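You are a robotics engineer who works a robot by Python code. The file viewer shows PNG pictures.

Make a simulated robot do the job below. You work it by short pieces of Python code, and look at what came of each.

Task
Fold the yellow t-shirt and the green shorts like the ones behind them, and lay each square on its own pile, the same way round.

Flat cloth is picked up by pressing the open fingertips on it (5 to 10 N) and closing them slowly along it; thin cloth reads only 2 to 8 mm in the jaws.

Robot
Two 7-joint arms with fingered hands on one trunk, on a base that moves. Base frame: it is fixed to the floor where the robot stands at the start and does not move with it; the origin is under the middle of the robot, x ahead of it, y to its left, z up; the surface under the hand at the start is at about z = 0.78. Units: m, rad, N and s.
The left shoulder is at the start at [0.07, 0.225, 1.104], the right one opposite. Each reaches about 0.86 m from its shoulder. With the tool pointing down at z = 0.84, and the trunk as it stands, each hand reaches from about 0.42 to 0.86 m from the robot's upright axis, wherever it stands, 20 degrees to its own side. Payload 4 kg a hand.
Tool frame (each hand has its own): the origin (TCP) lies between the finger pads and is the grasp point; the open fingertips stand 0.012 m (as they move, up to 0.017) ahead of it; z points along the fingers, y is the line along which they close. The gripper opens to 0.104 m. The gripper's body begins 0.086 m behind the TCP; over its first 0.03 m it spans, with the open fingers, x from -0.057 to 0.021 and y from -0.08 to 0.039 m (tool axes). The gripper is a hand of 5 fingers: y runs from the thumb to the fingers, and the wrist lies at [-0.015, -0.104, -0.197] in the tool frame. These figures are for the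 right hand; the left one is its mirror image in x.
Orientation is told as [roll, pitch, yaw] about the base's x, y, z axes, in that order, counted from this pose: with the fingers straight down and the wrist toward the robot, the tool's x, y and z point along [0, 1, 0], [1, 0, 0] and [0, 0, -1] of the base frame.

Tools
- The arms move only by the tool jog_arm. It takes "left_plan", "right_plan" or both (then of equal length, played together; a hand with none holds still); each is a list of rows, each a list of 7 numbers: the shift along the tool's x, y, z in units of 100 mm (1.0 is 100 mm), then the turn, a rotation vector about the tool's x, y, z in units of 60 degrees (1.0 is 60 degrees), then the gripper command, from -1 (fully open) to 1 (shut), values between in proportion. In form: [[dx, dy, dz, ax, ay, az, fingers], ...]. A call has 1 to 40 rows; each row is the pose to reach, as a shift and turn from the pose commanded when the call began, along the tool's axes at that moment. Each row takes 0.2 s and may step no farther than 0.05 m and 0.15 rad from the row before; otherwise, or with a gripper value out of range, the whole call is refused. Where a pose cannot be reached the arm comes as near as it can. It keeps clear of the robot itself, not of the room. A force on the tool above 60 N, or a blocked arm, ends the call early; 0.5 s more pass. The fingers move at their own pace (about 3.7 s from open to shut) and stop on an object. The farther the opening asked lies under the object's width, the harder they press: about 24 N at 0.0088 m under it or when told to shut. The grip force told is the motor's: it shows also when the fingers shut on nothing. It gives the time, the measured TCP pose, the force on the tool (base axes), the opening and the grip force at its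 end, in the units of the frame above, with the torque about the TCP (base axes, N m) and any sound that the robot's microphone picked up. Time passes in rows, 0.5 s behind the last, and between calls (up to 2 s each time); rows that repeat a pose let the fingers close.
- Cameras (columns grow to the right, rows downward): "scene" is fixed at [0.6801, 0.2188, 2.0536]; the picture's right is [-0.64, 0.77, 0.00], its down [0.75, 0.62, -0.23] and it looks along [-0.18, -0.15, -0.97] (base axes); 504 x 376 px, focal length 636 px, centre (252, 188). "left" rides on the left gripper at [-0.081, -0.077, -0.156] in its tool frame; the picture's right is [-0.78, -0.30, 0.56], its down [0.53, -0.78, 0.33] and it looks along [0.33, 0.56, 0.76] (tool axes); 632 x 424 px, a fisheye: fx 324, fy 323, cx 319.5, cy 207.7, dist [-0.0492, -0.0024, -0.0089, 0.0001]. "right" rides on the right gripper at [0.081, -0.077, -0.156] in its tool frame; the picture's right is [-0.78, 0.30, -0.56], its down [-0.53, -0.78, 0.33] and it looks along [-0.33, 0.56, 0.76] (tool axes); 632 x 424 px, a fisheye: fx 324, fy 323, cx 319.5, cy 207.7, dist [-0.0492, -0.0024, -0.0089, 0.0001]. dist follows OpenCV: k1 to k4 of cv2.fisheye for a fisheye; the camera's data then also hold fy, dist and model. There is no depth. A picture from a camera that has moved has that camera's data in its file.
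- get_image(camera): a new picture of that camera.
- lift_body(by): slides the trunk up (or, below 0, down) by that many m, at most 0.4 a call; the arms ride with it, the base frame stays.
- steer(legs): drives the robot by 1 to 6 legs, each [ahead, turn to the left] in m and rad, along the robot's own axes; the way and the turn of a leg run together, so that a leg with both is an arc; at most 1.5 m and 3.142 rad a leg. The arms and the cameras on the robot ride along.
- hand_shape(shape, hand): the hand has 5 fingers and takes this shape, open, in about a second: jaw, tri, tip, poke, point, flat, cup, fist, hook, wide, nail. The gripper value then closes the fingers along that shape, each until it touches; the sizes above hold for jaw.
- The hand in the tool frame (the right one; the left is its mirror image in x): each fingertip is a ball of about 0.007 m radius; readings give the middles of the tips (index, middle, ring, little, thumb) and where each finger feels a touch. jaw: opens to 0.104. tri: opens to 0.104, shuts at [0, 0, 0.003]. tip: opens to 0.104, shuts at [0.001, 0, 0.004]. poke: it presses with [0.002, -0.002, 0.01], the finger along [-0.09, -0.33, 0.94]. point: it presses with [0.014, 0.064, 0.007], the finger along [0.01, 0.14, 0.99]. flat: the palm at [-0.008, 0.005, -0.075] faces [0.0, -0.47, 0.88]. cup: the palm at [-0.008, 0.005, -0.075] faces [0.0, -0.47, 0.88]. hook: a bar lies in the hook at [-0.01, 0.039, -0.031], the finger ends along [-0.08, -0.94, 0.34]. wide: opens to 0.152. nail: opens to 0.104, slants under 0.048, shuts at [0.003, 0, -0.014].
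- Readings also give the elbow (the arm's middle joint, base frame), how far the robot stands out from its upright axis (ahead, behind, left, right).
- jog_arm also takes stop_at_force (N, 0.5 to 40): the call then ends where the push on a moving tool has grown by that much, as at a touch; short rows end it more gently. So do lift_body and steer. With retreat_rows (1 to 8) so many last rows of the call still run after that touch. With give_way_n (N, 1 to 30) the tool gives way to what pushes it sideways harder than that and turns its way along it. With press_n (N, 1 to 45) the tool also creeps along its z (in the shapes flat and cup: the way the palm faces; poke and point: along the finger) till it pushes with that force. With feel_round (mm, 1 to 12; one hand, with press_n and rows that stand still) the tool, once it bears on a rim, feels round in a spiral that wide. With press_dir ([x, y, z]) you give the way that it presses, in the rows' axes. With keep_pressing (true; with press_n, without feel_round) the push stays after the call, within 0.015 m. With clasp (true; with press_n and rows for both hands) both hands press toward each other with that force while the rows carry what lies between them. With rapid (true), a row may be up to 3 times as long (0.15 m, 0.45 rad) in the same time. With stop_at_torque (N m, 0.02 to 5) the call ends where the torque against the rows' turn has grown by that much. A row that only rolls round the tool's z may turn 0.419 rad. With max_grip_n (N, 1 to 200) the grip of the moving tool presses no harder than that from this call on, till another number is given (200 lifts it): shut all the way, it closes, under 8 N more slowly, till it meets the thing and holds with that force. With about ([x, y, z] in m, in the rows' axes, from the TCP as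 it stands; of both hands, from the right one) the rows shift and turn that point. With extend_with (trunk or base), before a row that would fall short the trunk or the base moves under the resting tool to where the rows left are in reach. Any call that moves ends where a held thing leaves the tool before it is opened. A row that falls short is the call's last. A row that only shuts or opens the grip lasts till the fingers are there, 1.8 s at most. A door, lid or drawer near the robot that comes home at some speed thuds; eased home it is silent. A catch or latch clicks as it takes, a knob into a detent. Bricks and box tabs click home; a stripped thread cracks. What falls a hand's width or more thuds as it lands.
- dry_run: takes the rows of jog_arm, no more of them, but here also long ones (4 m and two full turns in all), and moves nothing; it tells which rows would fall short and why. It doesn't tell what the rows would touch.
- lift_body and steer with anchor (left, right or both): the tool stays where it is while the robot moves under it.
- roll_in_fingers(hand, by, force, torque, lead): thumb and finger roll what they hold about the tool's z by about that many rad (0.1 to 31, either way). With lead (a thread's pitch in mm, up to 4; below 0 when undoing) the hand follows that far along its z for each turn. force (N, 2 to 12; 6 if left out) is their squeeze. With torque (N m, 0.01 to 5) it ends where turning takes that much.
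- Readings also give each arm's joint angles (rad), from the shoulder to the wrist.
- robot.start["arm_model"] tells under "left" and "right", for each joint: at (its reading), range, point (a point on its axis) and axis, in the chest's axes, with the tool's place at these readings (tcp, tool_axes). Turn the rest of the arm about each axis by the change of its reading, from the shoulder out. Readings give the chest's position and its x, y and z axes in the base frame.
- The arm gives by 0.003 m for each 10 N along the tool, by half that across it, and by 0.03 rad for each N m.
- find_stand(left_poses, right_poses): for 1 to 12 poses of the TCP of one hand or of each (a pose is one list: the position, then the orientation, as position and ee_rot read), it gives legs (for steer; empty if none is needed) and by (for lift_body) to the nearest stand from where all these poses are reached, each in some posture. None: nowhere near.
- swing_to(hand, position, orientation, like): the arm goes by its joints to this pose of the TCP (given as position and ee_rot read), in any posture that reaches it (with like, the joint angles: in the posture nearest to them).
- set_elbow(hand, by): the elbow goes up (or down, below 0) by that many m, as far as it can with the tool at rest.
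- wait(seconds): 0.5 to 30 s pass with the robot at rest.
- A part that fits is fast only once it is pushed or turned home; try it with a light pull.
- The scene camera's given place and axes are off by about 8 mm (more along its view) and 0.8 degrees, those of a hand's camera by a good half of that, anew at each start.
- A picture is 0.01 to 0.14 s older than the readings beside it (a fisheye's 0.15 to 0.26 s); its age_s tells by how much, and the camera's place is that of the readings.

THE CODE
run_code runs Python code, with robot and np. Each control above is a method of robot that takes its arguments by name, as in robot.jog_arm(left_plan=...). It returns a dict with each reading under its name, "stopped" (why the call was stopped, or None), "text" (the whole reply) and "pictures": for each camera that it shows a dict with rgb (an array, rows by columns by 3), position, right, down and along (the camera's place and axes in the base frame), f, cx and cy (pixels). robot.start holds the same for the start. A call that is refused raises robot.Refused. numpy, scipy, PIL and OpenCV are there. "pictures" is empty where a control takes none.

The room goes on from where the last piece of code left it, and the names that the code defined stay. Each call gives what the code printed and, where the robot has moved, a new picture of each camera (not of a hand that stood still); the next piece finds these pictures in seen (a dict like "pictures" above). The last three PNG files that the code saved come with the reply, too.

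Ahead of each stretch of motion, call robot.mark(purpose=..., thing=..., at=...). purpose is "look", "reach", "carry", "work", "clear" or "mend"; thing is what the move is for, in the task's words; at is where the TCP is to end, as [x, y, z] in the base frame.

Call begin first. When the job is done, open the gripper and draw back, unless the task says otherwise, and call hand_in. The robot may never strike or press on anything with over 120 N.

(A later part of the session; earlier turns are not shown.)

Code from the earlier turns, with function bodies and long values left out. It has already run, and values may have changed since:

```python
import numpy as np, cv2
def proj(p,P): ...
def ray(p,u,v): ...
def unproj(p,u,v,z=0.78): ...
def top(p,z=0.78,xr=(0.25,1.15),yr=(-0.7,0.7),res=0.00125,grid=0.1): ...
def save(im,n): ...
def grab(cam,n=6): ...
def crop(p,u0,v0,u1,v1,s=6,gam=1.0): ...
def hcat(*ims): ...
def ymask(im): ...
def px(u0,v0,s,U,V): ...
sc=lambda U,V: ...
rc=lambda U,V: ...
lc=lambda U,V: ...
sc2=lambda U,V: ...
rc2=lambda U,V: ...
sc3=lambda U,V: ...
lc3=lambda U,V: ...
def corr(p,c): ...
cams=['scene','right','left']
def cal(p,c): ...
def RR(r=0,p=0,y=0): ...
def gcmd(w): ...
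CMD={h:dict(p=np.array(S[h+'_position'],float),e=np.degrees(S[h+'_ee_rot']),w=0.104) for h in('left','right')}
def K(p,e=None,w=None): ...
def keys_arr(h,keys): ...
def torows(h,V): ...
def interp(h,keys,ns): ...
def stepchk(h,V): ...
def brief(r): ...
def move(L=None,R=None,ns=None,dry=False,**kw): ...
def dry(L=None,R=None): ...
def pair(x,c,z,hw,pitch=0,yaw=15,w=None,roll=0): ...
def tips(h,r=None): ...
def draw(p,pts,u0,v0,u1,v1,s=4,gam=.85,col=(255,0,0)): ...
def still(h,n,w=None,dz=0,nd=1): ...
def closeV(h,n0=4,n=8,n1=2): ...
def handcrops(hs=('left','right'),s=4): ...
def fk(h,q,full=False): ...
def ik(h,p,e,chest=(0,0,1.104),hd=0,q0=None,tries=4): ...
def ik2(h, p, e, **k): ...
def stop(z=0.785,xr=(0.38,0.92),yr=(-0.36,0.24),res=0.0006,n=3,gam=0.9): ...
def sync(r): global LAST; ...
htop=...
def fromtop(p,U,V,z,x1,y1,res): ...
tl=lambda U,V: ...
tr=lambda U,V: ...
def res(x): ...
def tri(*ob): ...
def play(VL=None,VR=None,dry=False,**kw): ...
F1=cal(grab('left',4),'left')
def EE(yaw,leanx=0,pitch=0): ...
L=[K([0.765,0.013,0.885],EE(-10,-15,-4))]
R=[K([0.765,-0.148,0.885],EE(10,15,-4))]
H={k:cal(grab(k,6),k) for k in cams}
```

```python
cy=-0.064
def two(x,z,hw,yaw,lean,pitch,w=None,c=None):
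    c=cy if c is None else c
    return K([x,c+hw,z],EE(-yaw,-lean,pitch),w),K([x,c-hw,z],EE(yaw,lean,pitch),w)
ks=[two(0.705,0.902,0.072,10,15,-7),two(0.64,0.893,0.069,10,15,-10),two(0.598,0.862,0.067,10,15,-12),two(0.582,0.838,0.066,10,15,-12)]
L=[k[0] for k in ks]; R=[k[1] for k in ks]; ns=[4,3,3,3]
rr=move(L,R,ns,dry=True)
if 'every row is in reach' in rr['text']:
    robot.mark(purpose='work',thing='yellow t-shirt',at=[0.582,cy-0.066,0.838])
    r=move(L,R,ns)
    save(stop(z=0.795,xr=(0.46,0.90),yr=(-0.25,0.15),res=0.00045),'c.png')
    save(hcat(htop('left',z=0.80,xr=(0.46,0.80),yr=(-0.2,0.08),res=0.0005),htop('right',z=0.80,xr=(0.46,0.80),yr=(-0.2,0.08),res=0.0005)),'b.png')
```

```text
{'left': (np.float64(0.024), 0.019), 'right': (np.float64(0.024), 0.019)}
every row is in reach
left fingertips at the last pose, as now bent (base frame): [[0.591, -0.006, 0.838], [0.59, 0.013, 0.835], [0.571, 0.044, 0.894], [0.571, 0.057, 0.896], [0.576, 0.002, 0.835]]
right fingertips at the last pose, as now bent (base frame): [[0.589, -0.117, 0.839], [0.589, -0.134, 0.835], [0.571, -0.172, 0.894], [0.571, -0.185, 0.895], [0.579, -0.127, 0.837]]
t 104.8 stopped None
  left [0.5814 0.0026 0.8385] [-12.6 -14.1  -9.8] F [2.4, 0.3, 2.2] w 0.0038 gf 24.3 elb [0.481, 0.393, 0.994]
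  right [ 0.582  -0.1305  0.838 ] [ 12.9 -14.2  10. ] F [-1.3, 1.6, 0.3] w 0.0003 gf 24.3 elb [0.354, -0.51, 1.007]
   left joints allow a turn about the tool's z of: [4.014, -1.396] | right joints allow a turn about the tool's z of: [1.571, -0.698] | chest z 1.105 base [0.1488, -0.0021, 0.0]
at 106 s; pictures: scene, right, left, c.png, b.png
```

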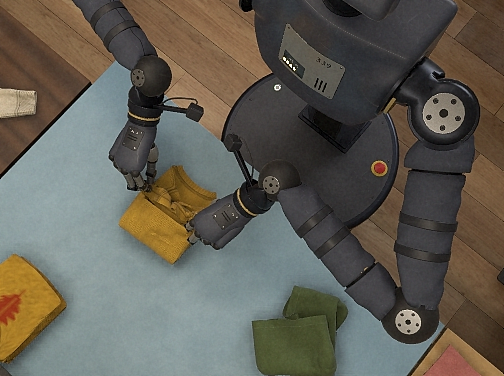

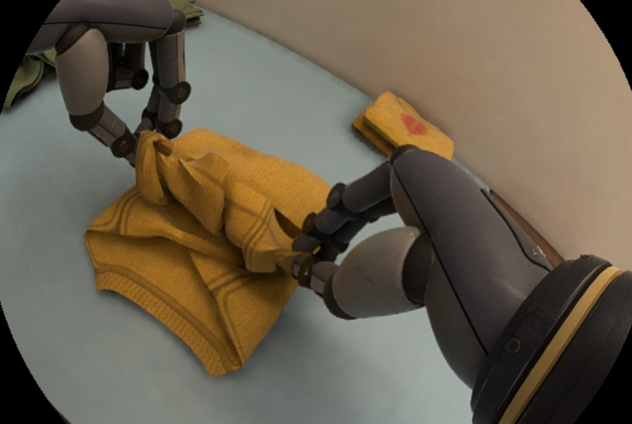

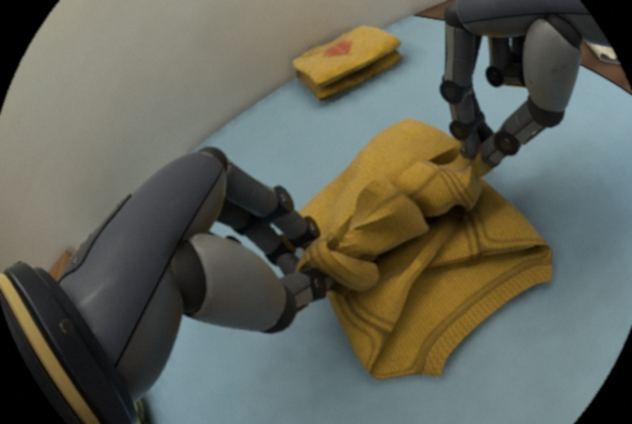

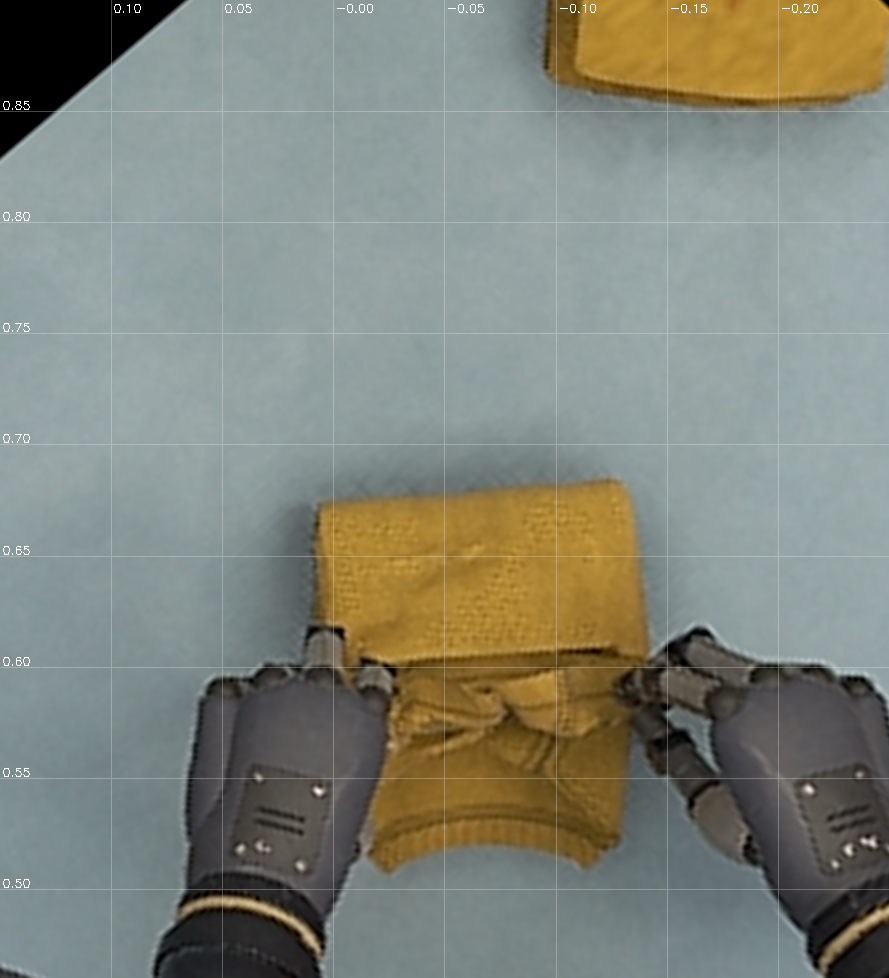

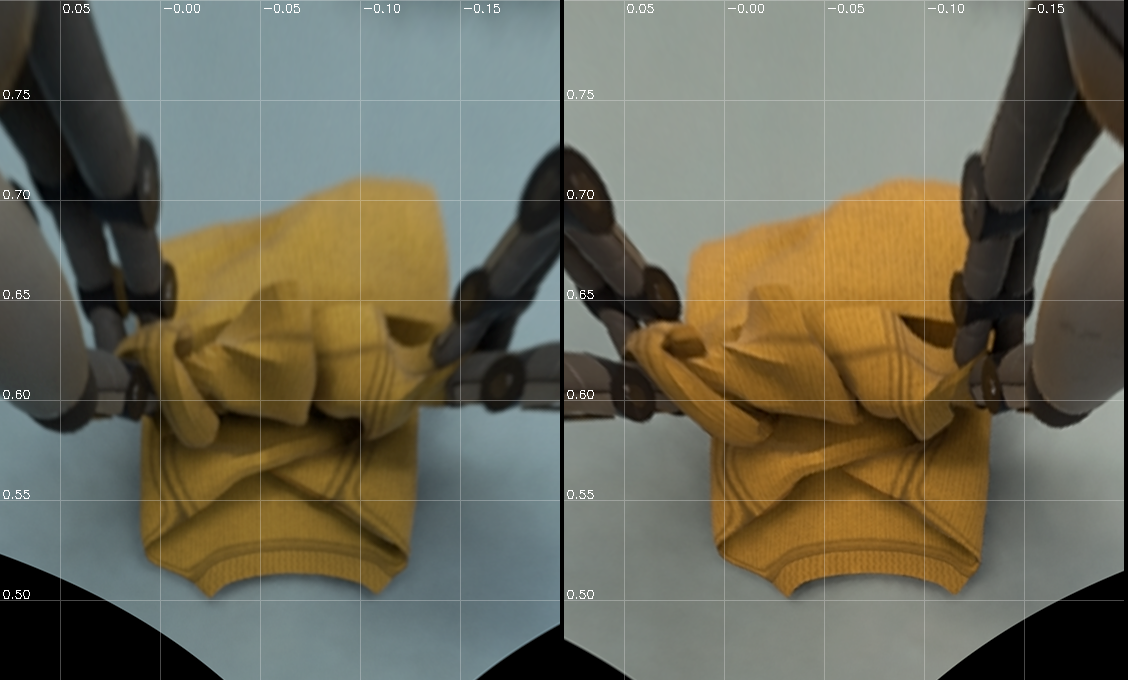

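```python
L=[K([0.580,0.002,0.836],EE(-10,-15,-12),0.0),K([0.574,0.0,0.834],EE(-10,-15,-8),0.026),K([0.528,-0.006,0.824],EE(-12,-15,3),0.028)]
R=[K([0.568,-0.130,0.836],EE(10,15,-10),0.0),K([0.566,-0.127,0.834],EE(10,15,-6),0.026),K([0.530,-0.119,0.824],EE(12,15,5),0.028)]
ns=[2,5,5]
rr=move(L,R,ns,dry=True)
r=move(L,R,ns,extend_with='trunk')
save(stop(z=0.80,xr=(0.46,0.80),yr=(-0.22,0.10),res=0.0004),'c.png')
save(hcat(crop(grab('left',3),270,110,600,424,2,.8),crop(grab('right',3),30,110,360,424,2,.8)),'b.png')
```

```text
{'left': (np.float64(0.014), 0.05), 'right': (np.float64(0.011), 0.05)}
every row is in reach
left fingertips at the last pose, as now bent (base frame): [[0.537, -0.015, 0.822], [0.536, 0.005, 0.819], [0.533, 0.035, 0.88], [0.534, 0.048, 0.882], [0.522, -0.006, 0.822]]
right fingertips at the last pose, as now bent (base frame): [[0.538, -0.108, 0.822], [0.536, -0.124, 0.819], [0.536, -0.16, 0.881], [0.537, -0.173, 0.882], [0.527, -0.116, 0.824]]
t 108.8 stopped None
  left [ 0.5285 -0.0059  0.8236] [-15.2  -0.3 -11.5] F [2.8, 0.4, 0.3] w 0.0272 gf 0.1 elb [0.484, 0.387, 0.991]
  right [ 0.5306 -0.1189  0.8242] [15.8  1.8 11.4] F [-0.1, 0.9, 0.4] w 0.0259 gf 0.0 elb [0.368, -0.506, 1.014]
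   left joints allow a turn about the tool's z of: [1.047, -1.396] | right joints allow a turn about the tool's z of: [1.571, -4.189] | chest z 1.1051 base [0.1488, -0.0021, 0.0]
at 109 s; pictures: scene, right, left, c.png, b.png
```

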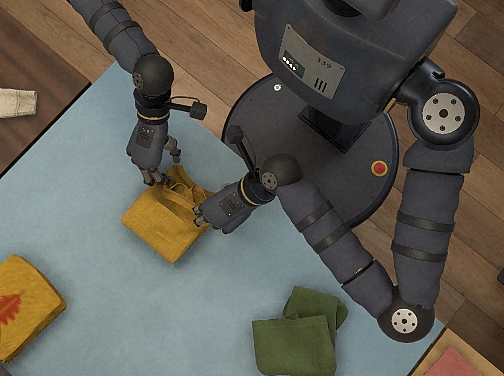

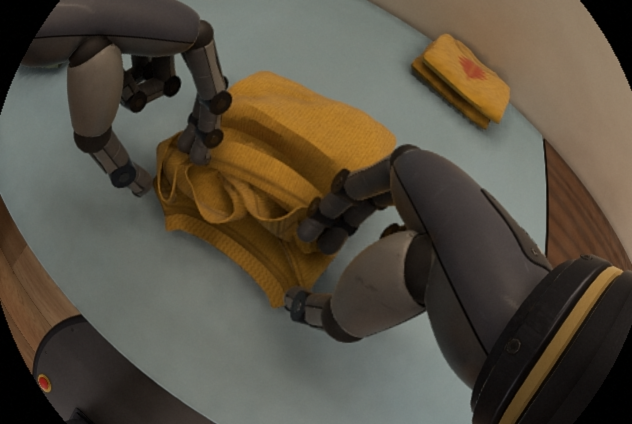

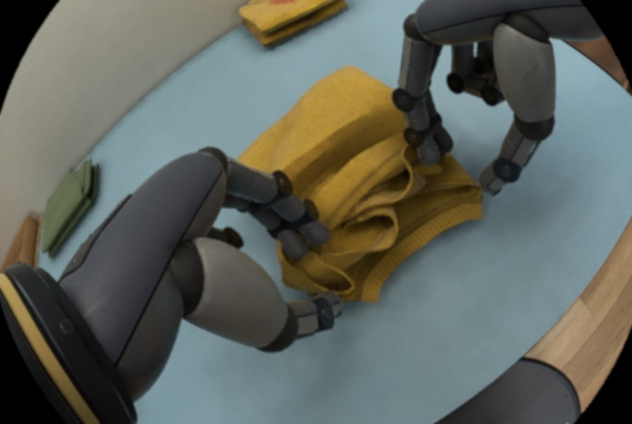

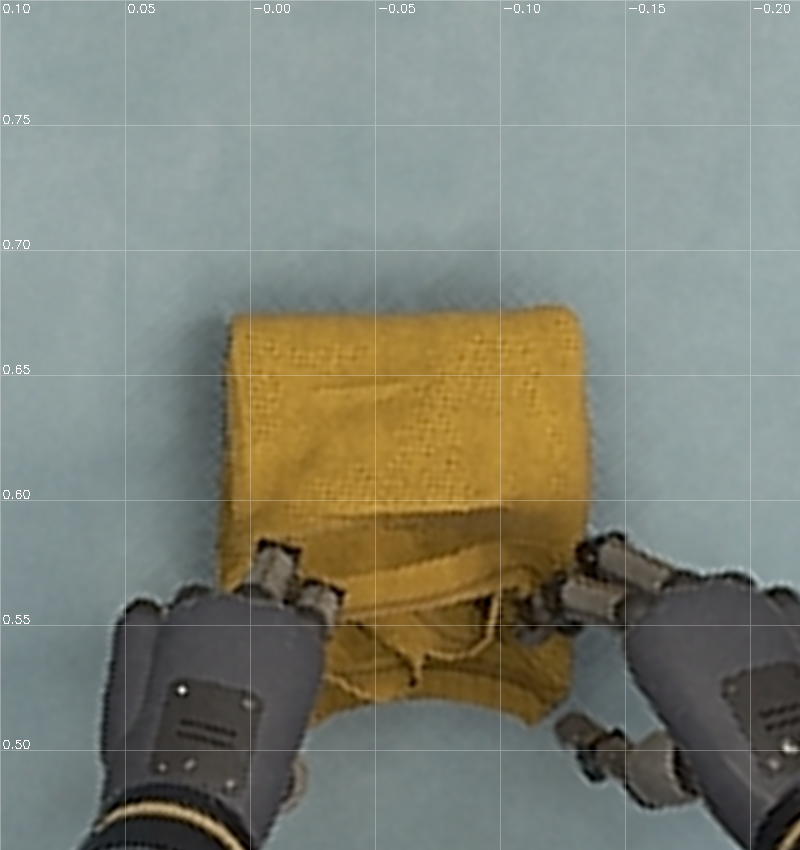

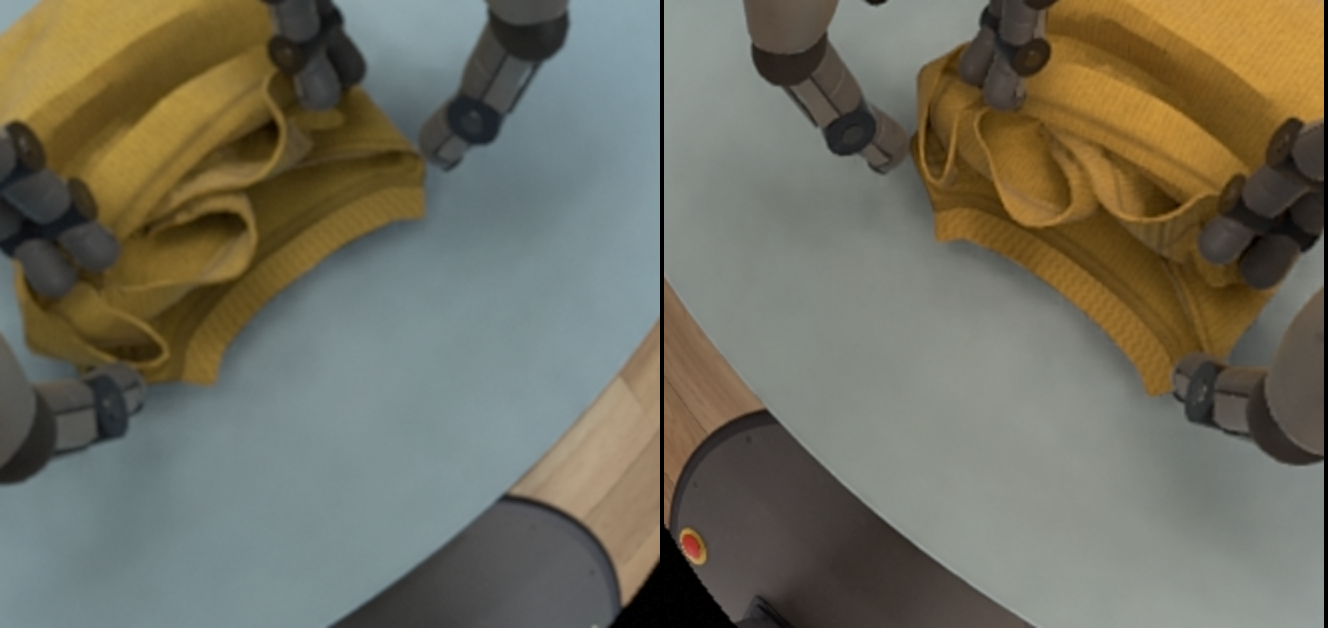

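```python
robot.mark(purpose='clear',thing='yellow t-shirt',at=[0.62,-0.15,0.90])
L=[K([0.517,-0.004,0.826],EE(-12,-15,5)),K([0.52,0.015,0.865],EE(-18,-12,5)),K([0.56,0.10,0.90],EE(-45,-4,0),0.05),K([0.58,0.15,0.91],EE(-58,0,0),0.07)]
R=[K([0.516,-0.120,0.822],EE(12,15,8)),K([0.525,-0.135,0.865],EE(14,12,8)),K([0.60,-0.155,0.895],EE(10,4,12),0.05),K([0.66,-0.15,0.90],EE(5,0,18),0.07)]
ns=[2,3,5,4]
rr=move(L,R,ns,dry=True)
r=move(L,R,ns,extend_with='trunk')
I1={k:cal(grab(k,6),k) for k in cams}
save(stop(z=0.80,xr=(0.46,0.80),yr=(-0.22,0.10),res=0.0004),'c.png')
```

```text
{'left': (np.float64(0.023), 0.121), 'right': (np.float64(0.02), 0.051)}
every row is in reach
left fingertips at the last pose, as now bent (base frame): [[0.584, 0.127, 0.906], [0.598, 0.136, 0.906], [0.598, 0.169, 0.965], [0.606, 0.176, 0.972], [0.569, 0.168, 0.907]]
right fingertips at the last pose, as now bent (base frame): [[0.678, -0.139, 0.89], [0.679, -0.157, 0.89], [0.672, -0.175, 0.955], [0.673, -0.186, 0.961], [0.638, -0.152, 0.904]]
t 112.2 stopped None
  left [0.5801 0.1502 0.911 ] [  0.    0.  -57.8] F [0.7, -1.2, -0.8] w 0.0698 gf 0.0 elb [0.38, 0.514, 1.093]
  right [ 0.6602 -0.1498  0.9001] [ 1.6 18.   5.1] F [-0.6, 1.2, 1.2] w 0.0723 gf 0.1 elb [0.469, -0.438, 1.065]
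   left joints allow a turn about the tool's z of: [3.316, -2.443] | right joints allow a turn about the tool's z of: [2.443, -2.618] | chest z 1.1052 base [0.1488, -0.0021, 0.0]
at 112 s; pictures: scene, right, left, c.png
```

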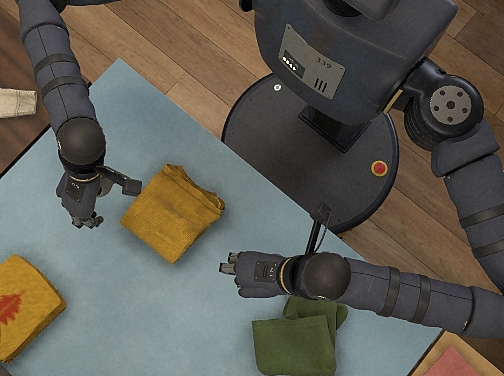

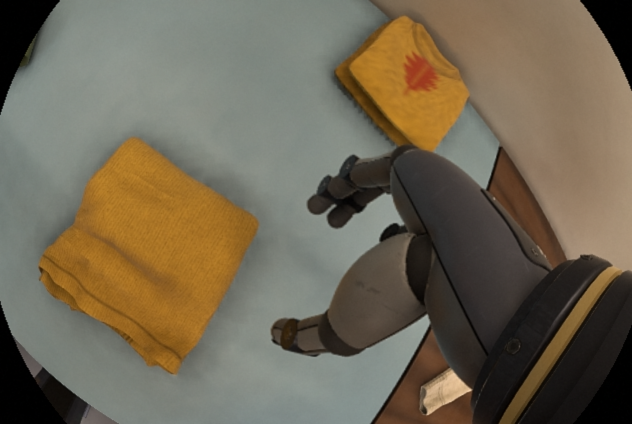

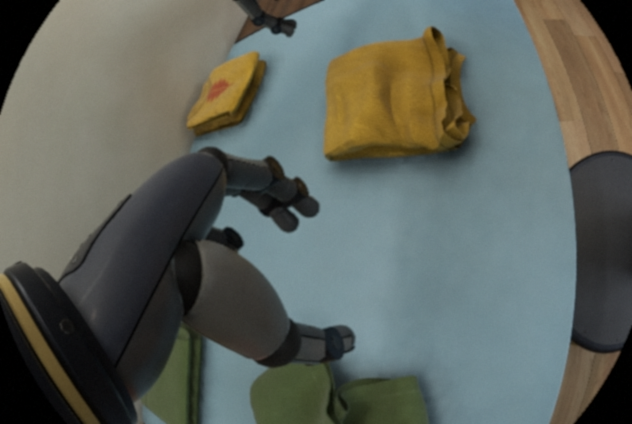

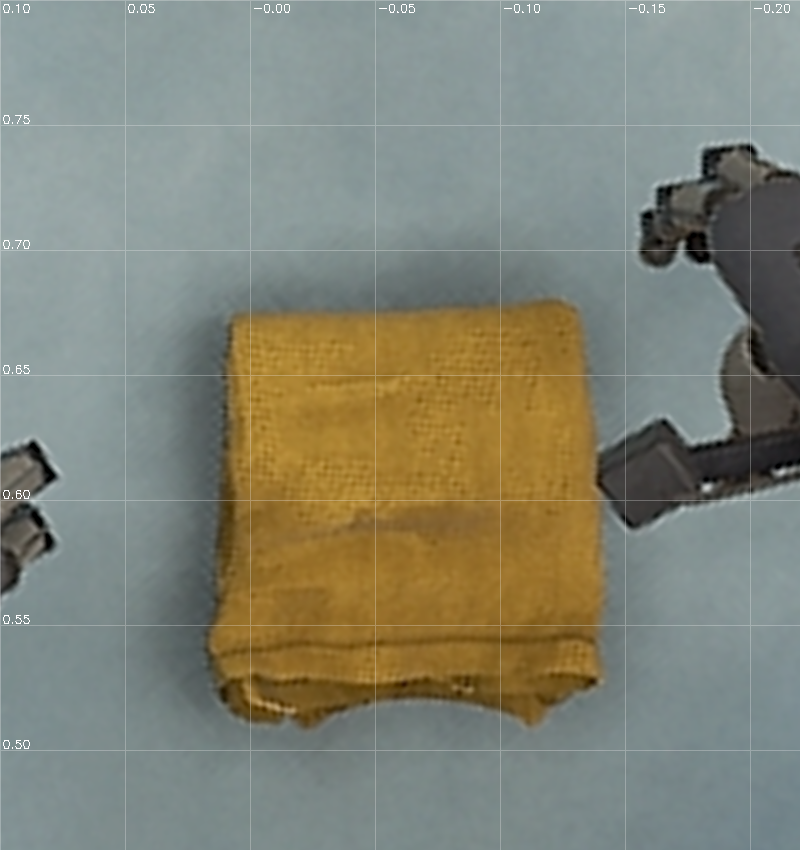

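```python
save(hcat(*[top(p,z=0.815,xr=(0.82,1.06),yr=(-0.28,-0.06),res=0.0005,grid=0.05) for p in(I1['right'],F1,I1['scene'])]),'a.png')
save(hcat(crop(I1['left'],310,15,490,175,4,.8),crop(I1['right'],25,125,275,385,2,.8)),'b.png')
save(hcat(*[top(p,z=0.815,xr=(0.48,0.72),yr=(-0.17,0.05),res=0.0005,grid=0.05) for p in(I1['right'],I1['left'],I1['scene'])]),'c.png')
```

```text
at 112 s; pictures: a.png, b.png, c.png
```

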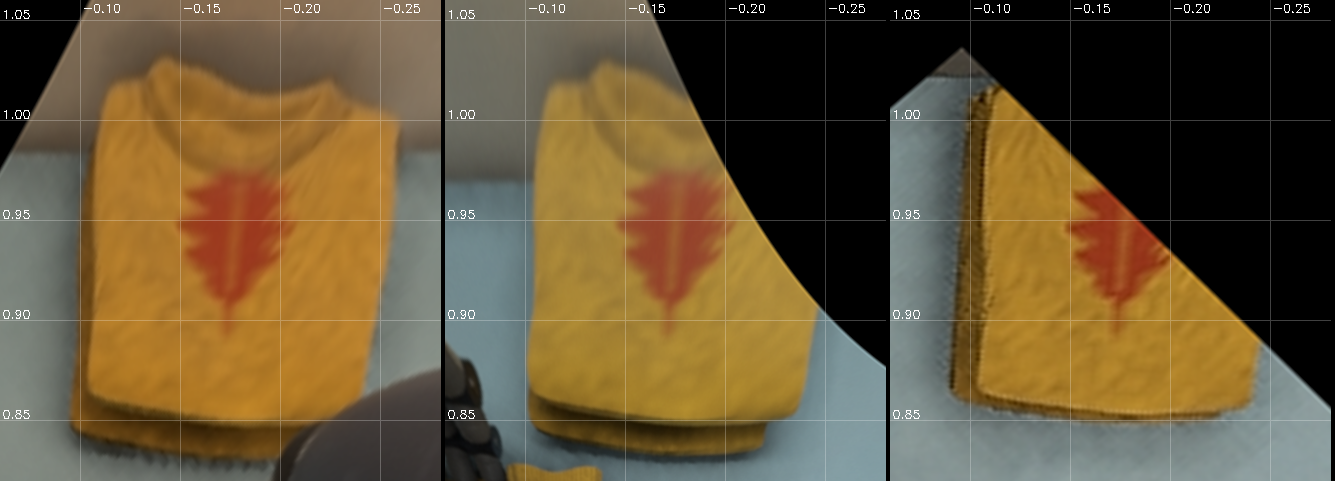

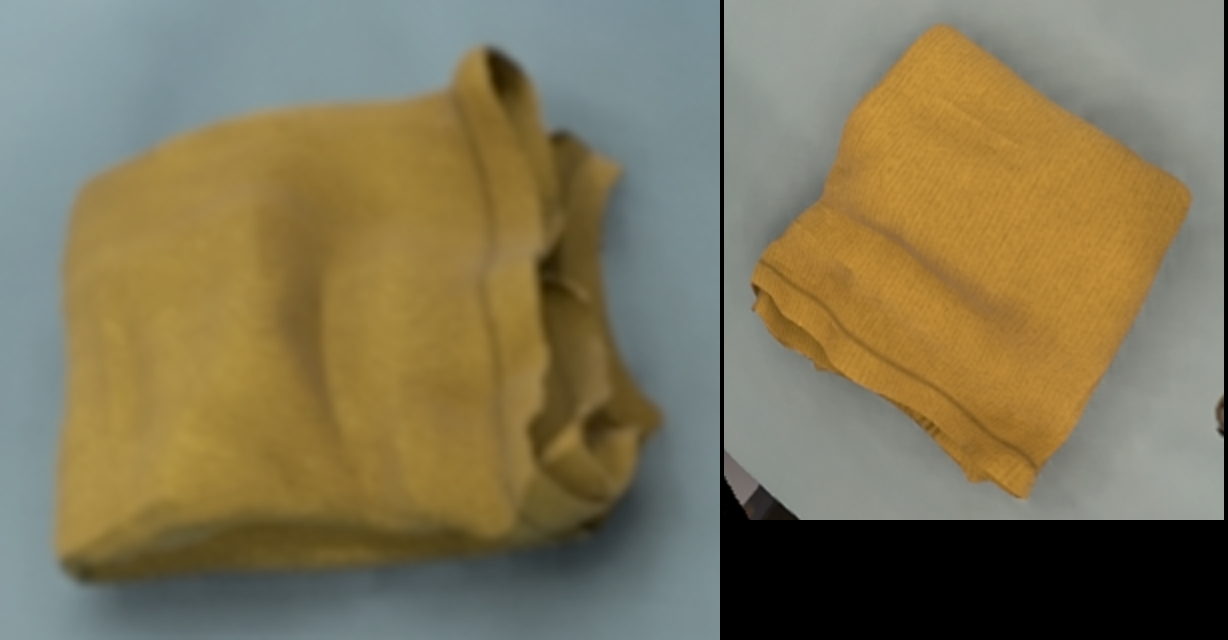

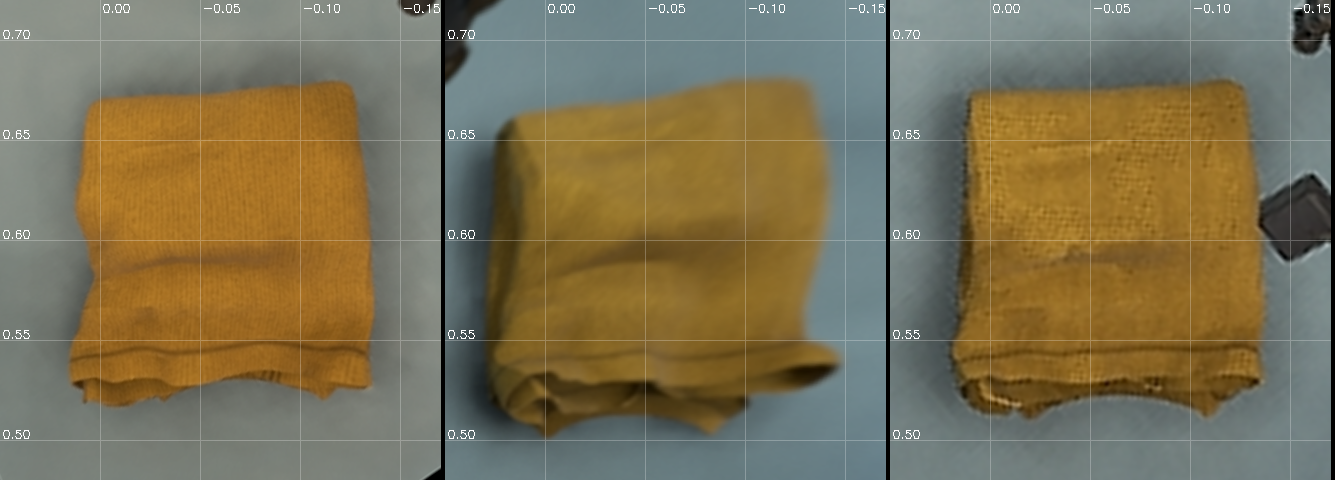

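```python
robot.mark(purpose='reach',thing='yellow t-shirt',at=[0.658,-0.06,0.80])
r=robot.hand_shape(shape='jaw',hand='right'); LAST=r; CMD['right']['w']=0.104
R=[K([0.662,-0.066,0.865],[0,20,2],0.055),K([0.660,-0.06,0.835],[0,20,2],0.048),K([0.659,-0.06,0.807],[0,20,2],0.048)]
r=move(None,R,[8,3,4])
print(tips('right').round(3))
save(hcat(crop(grab('right',3),150,130,420,424,3,.8),crop(grab('left',3),290,10,490,175,4,.8)),'a.png')
```

```text
t 116.6 stopped None
  left [0.5803 0.1498 0.9104] [  0.    0.  -57.9] F [0.3, -0.5, -0.8] w 0.0701 gf 0.1 elb [0.38, 0.513, 1.091]
  right [ 0.6585 -0.06    0.8065] [ 0.  20.2  2.1] F [0.9, 0.8, 1.2] w 0.0483 gf 0.0 elb [0.508, -0.362, 1.019]
   right joints allow a turn about the tool's z of: [2.094, -2.618] | chest z 1.1038 base [0.1488, -0.0021, 0.0]
[[ 0.685 -0.053  0.792]
 [ 0.687 -0.069  0.792]
 [ 0.69  -0.086  0.796]
 [ 0.695 -0.101  0.806]
 [ 0.627 -0.061  0.815]]
at 117 s; pictures: scene, right, a.png
```

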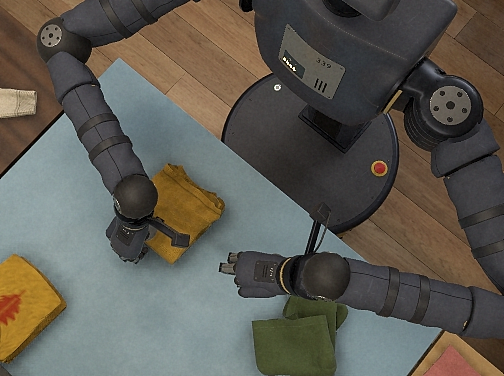

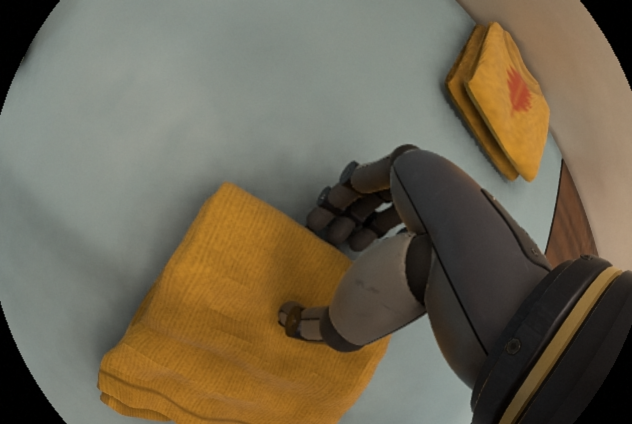

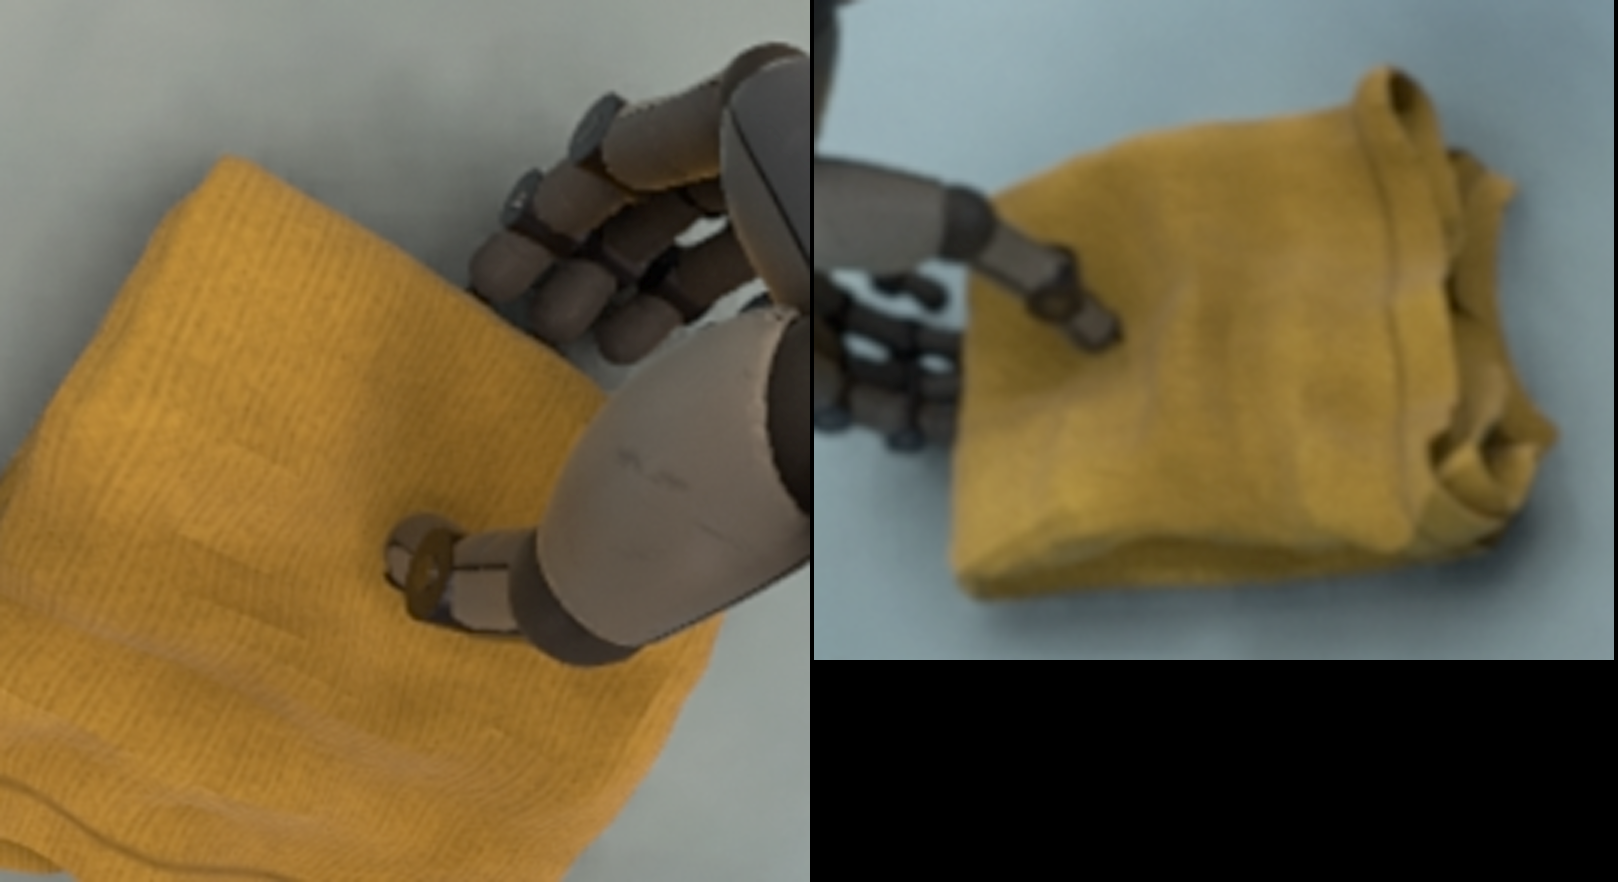

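```python
V=closeV('right',4,9,2); s=np.clip((np.arange(len(V))-3)/9,0,1)
V[:,0]-=0.015*s; V[:,2]-=0.007*s
r=play(None,V,press_n=6,max_grip_n=12)
print(tips('right').round(3))
save(hcat(crop(grab('right',3),150,130,420,424,3,.8),crop(grab('left',3),290,10,490,175,4,.8)),'a.png')
save(stop(z=0.80,xr=(0.46,0.80),yr=(-0.22,0.10),res=0.0004),'c.png')
```

```text
t 120.3 stopped None
  left [0.5802 0.1498 0.9104] [  0.    0.  -57.9] F [0.4, -0.5, -0.8] w 0.0701 gf 0.1 elb [0.38, 0.513, 1.091]
  right [ 0.6415 -0.0602  0.7954] [ 0.  20.1  2.1] F [2.4, 0.7, 5.2] w 0.0134 gf 11.8 elb [0.502, -0.367, 1.011]
   right joints allow a turn about the tool's z of: [2.443, -2.618] | chest z 1.1038 base [0.1488, -0.0021, 0.0]
   right_touch: [[0.0101, 0.0124, 0.0126], -, -, -, -]
[[ 0.652 -0.054  0.788]
 [ 0.653 -0.071  0.787]
 [ 0.651 -0.088  0.791]
 [ 0.658 -0.103  0.803]
 [ 0.634 -0.059  0.797]]
at 121 s; pictures: scene, right, a.png, c.png
```

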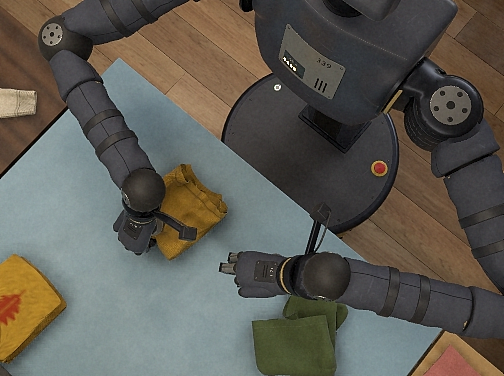

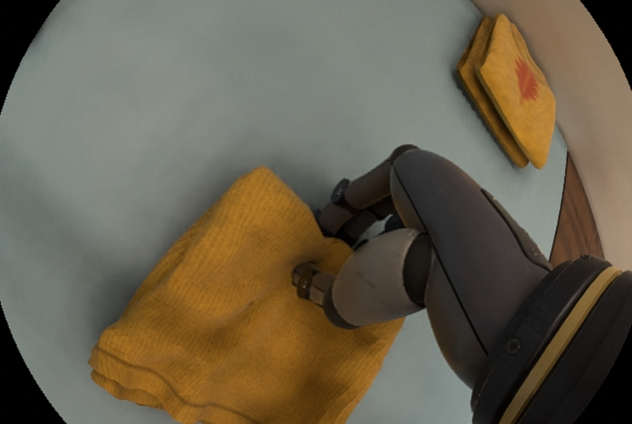

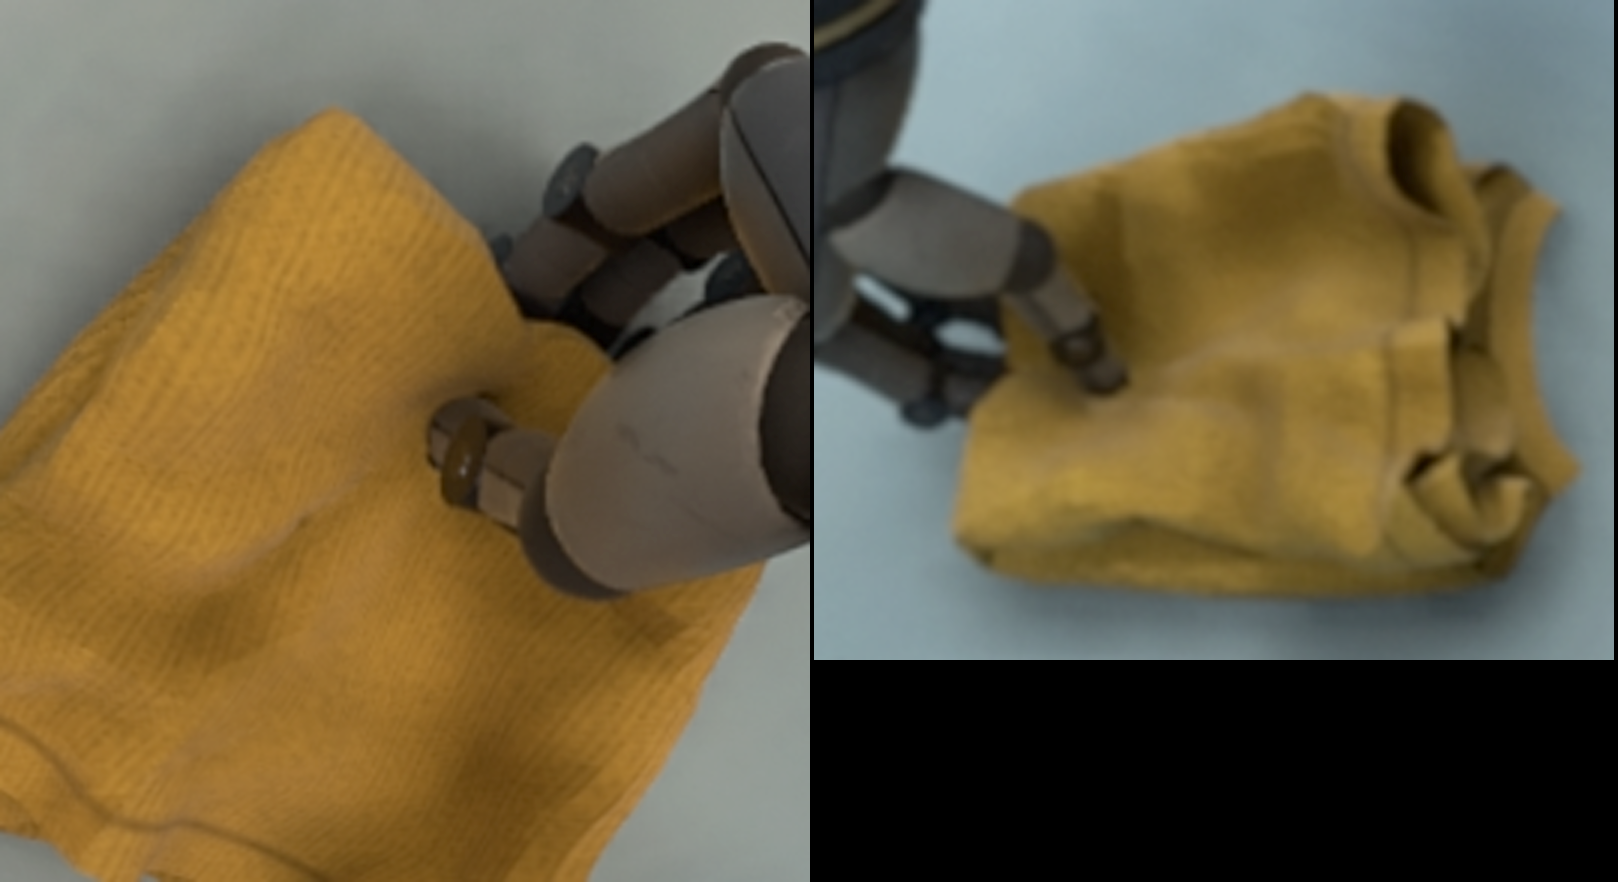

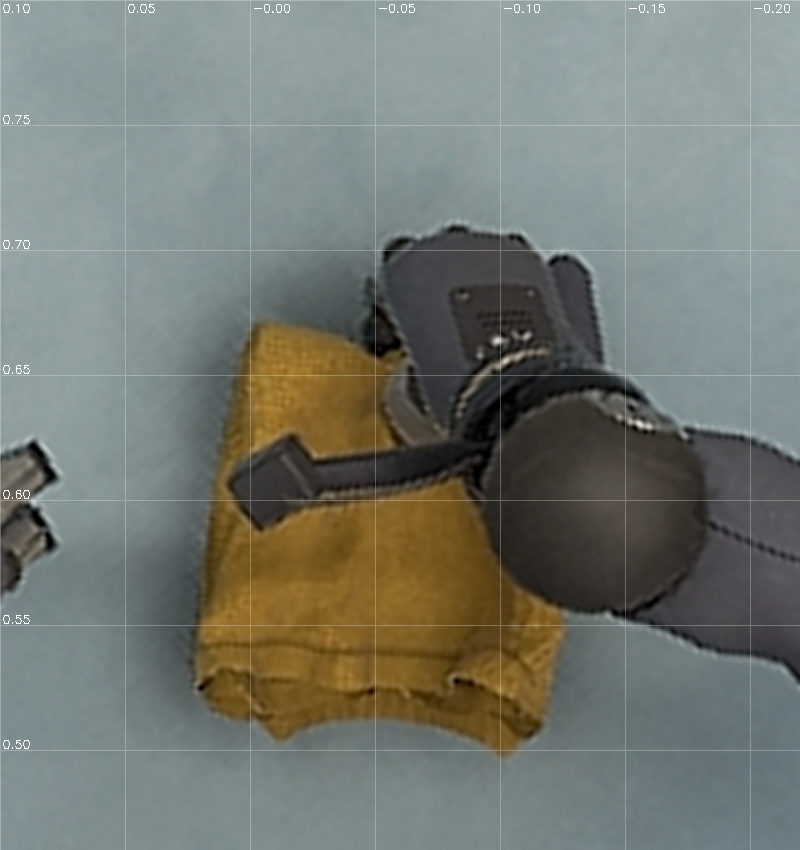

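```python
R=[K([0.632,-0.062,0.85],[0,18,2]),K([0.635,-0.075,0.935],[0,2,2]),K([0.72,-0.135,0.99],[0,-22,1]),K([0.83,-0.175,0.995],[0,-42,0])]
L=[K([0.60,0.15,0.915],[0,0,-56]),K([0.66,0.14,0.92],[0,-3,-52]),K([0.73,0.125,0.92],[0,-6,-48]),K([0.77,0.12,0.92],[0,-8,-45])]
ns=[4,5,5,6]
rr=move(L,R,ns,dry=True)
if 'every row is in reach' in rr['text']:
    robot.mark(purpose='carry',thing='yellow t-shirt',at=[0.885,-0.175,0.845])
    r=move(L,R,ns)
    J={k:cal(grab(k,4),k) for k in cams}
    save(crop(J['left'],230,0,520,200,4,.8),'a.png'); save(crop(J['scene'],0,170,170,376,4,.8),'b.png')
```

```text
{'left': (np.float64(0.016), 0.02), 'right': (np.float64(0.028), 0.091)}
every row is in reach
left fingertips at the last pose, as now bent (base frame): [[0.793, 0.083, 0.921], [0.806, 0.096, 0.921], [0.777, 0.147, 0.973], [0.784, 0.157, 0.98], [0.74, 0.149, 0.91]]
right fingertips at the last pose, as now bent (base frame): [[0.841, -0.17, 1.0], [0.841, -0.186, 1.0], [0.836, -0.203, 0.999], [0.829, -0.218, 1.01], [0.825, -0.174, 0.989]]
t 125.1 stopped None
  left [0.7701 0.1194 0.9192] [ -0.3  -7.8 -45.2] F [-0.4, 0.2, -0.2] w 0.0701 gf 0.0 elb [0.468, 0.441, 1.082]
  right [ 0.8295 -0.1748  0.9934] [ -0.3 -41.8   0.5] F [-1.8, 1.7, -1.9] w 0.0102 gf 11.7 elb [0.453, -0.452, 1.053]
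   left joints allow a turn about the tool's z of: [1.92, -3.316] | right joints allow a turn about the tool's z of: [1.396, -1.047] | chest z 1.1049 base [0.1488, -0.0021, 0.0]
at 127 s; pictures: scene, right, left, a.png, b.png
```

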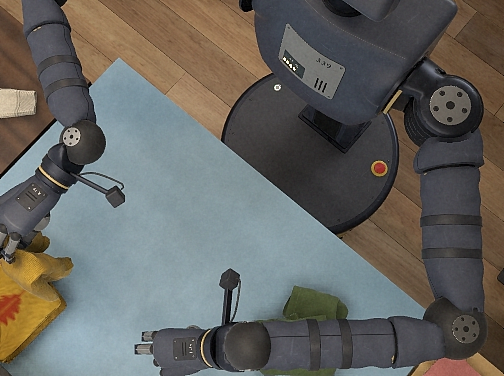

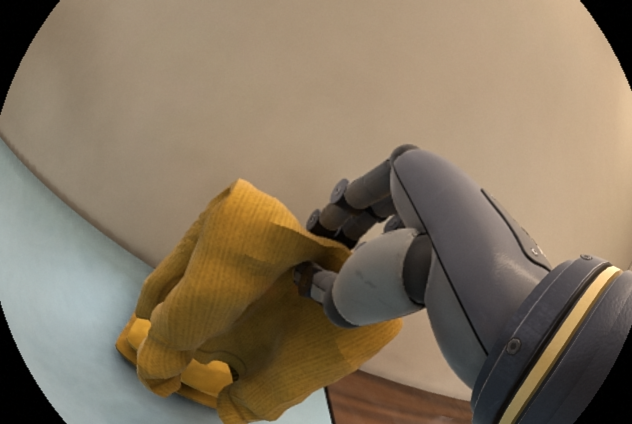

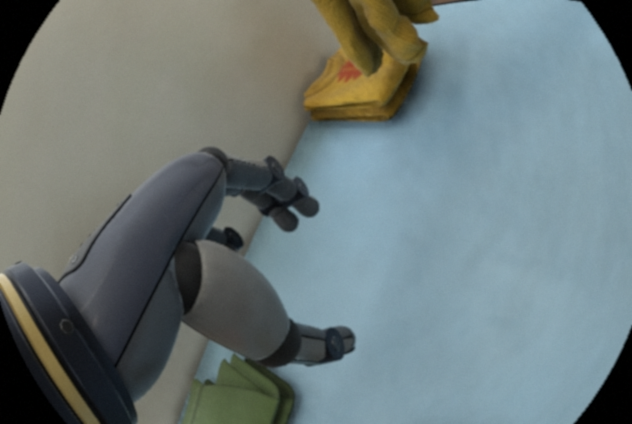

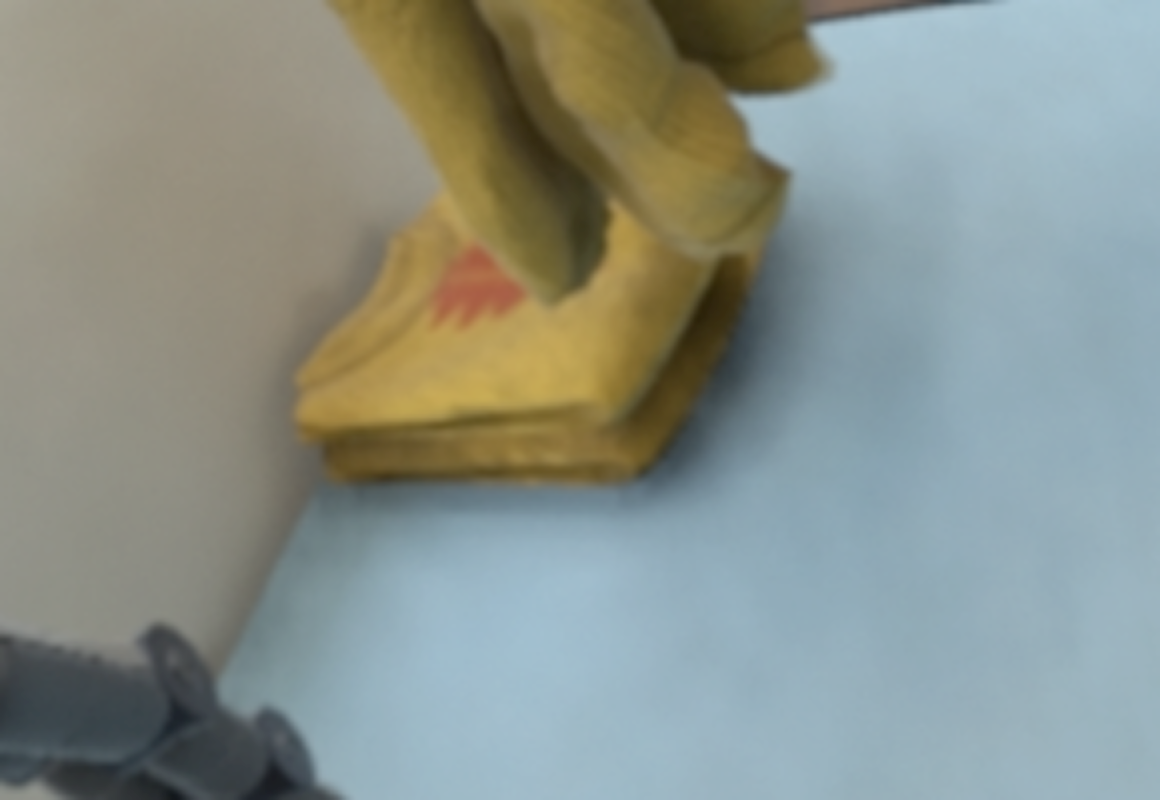

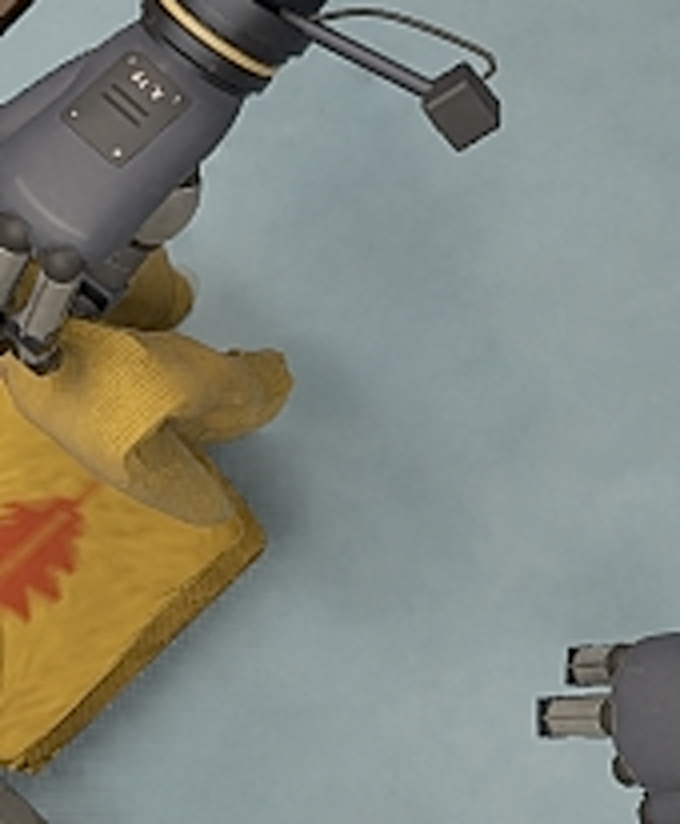

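```python
save(crop(J['right'],100,165,420,424,4,.8),'a.png')
print('hemL',tri((J['left'],(417.5,61)),(J['scene'],(72.5,264.5))))
print('hemL',tri((J['left'],(417.5,61)),(J['right'],(160,392))))
print('shL',tri((J['left'],(368.7,75.7)),(J['scene'],(58.7,299.5))))
print('hemR',tri((J['left'],(437,18)),(J['scene'],(48,244))))
print('foldL',tri((J['right'],(240,181)),(J['scene'],(35,281))))
```

```text
hemL (array([ 0.7986, -0.1213,  0.8586]), [[3.4, -2.2], [-0.3, 2.5]])
hemL (array([ 0.8157, -0.143 ,  0.8377]), [[1.8, 0.4], [0.5, -2.3]])
shL (array([ 0.8569, -0.0979,  0.8626]), [[-0.6, 0.5], [-0.0, -0.5]])
hemR (array([ 0.792 , -0.1857,  0.8672]), [[-3.4, 1.6], [0.8, -2.5]])
foldL (array([ 0.8395, -0.1115,  1.0098]), [[-4.7, -1.5], [-1.3, -1.1]])
at 127 s; pictures: a.png
```

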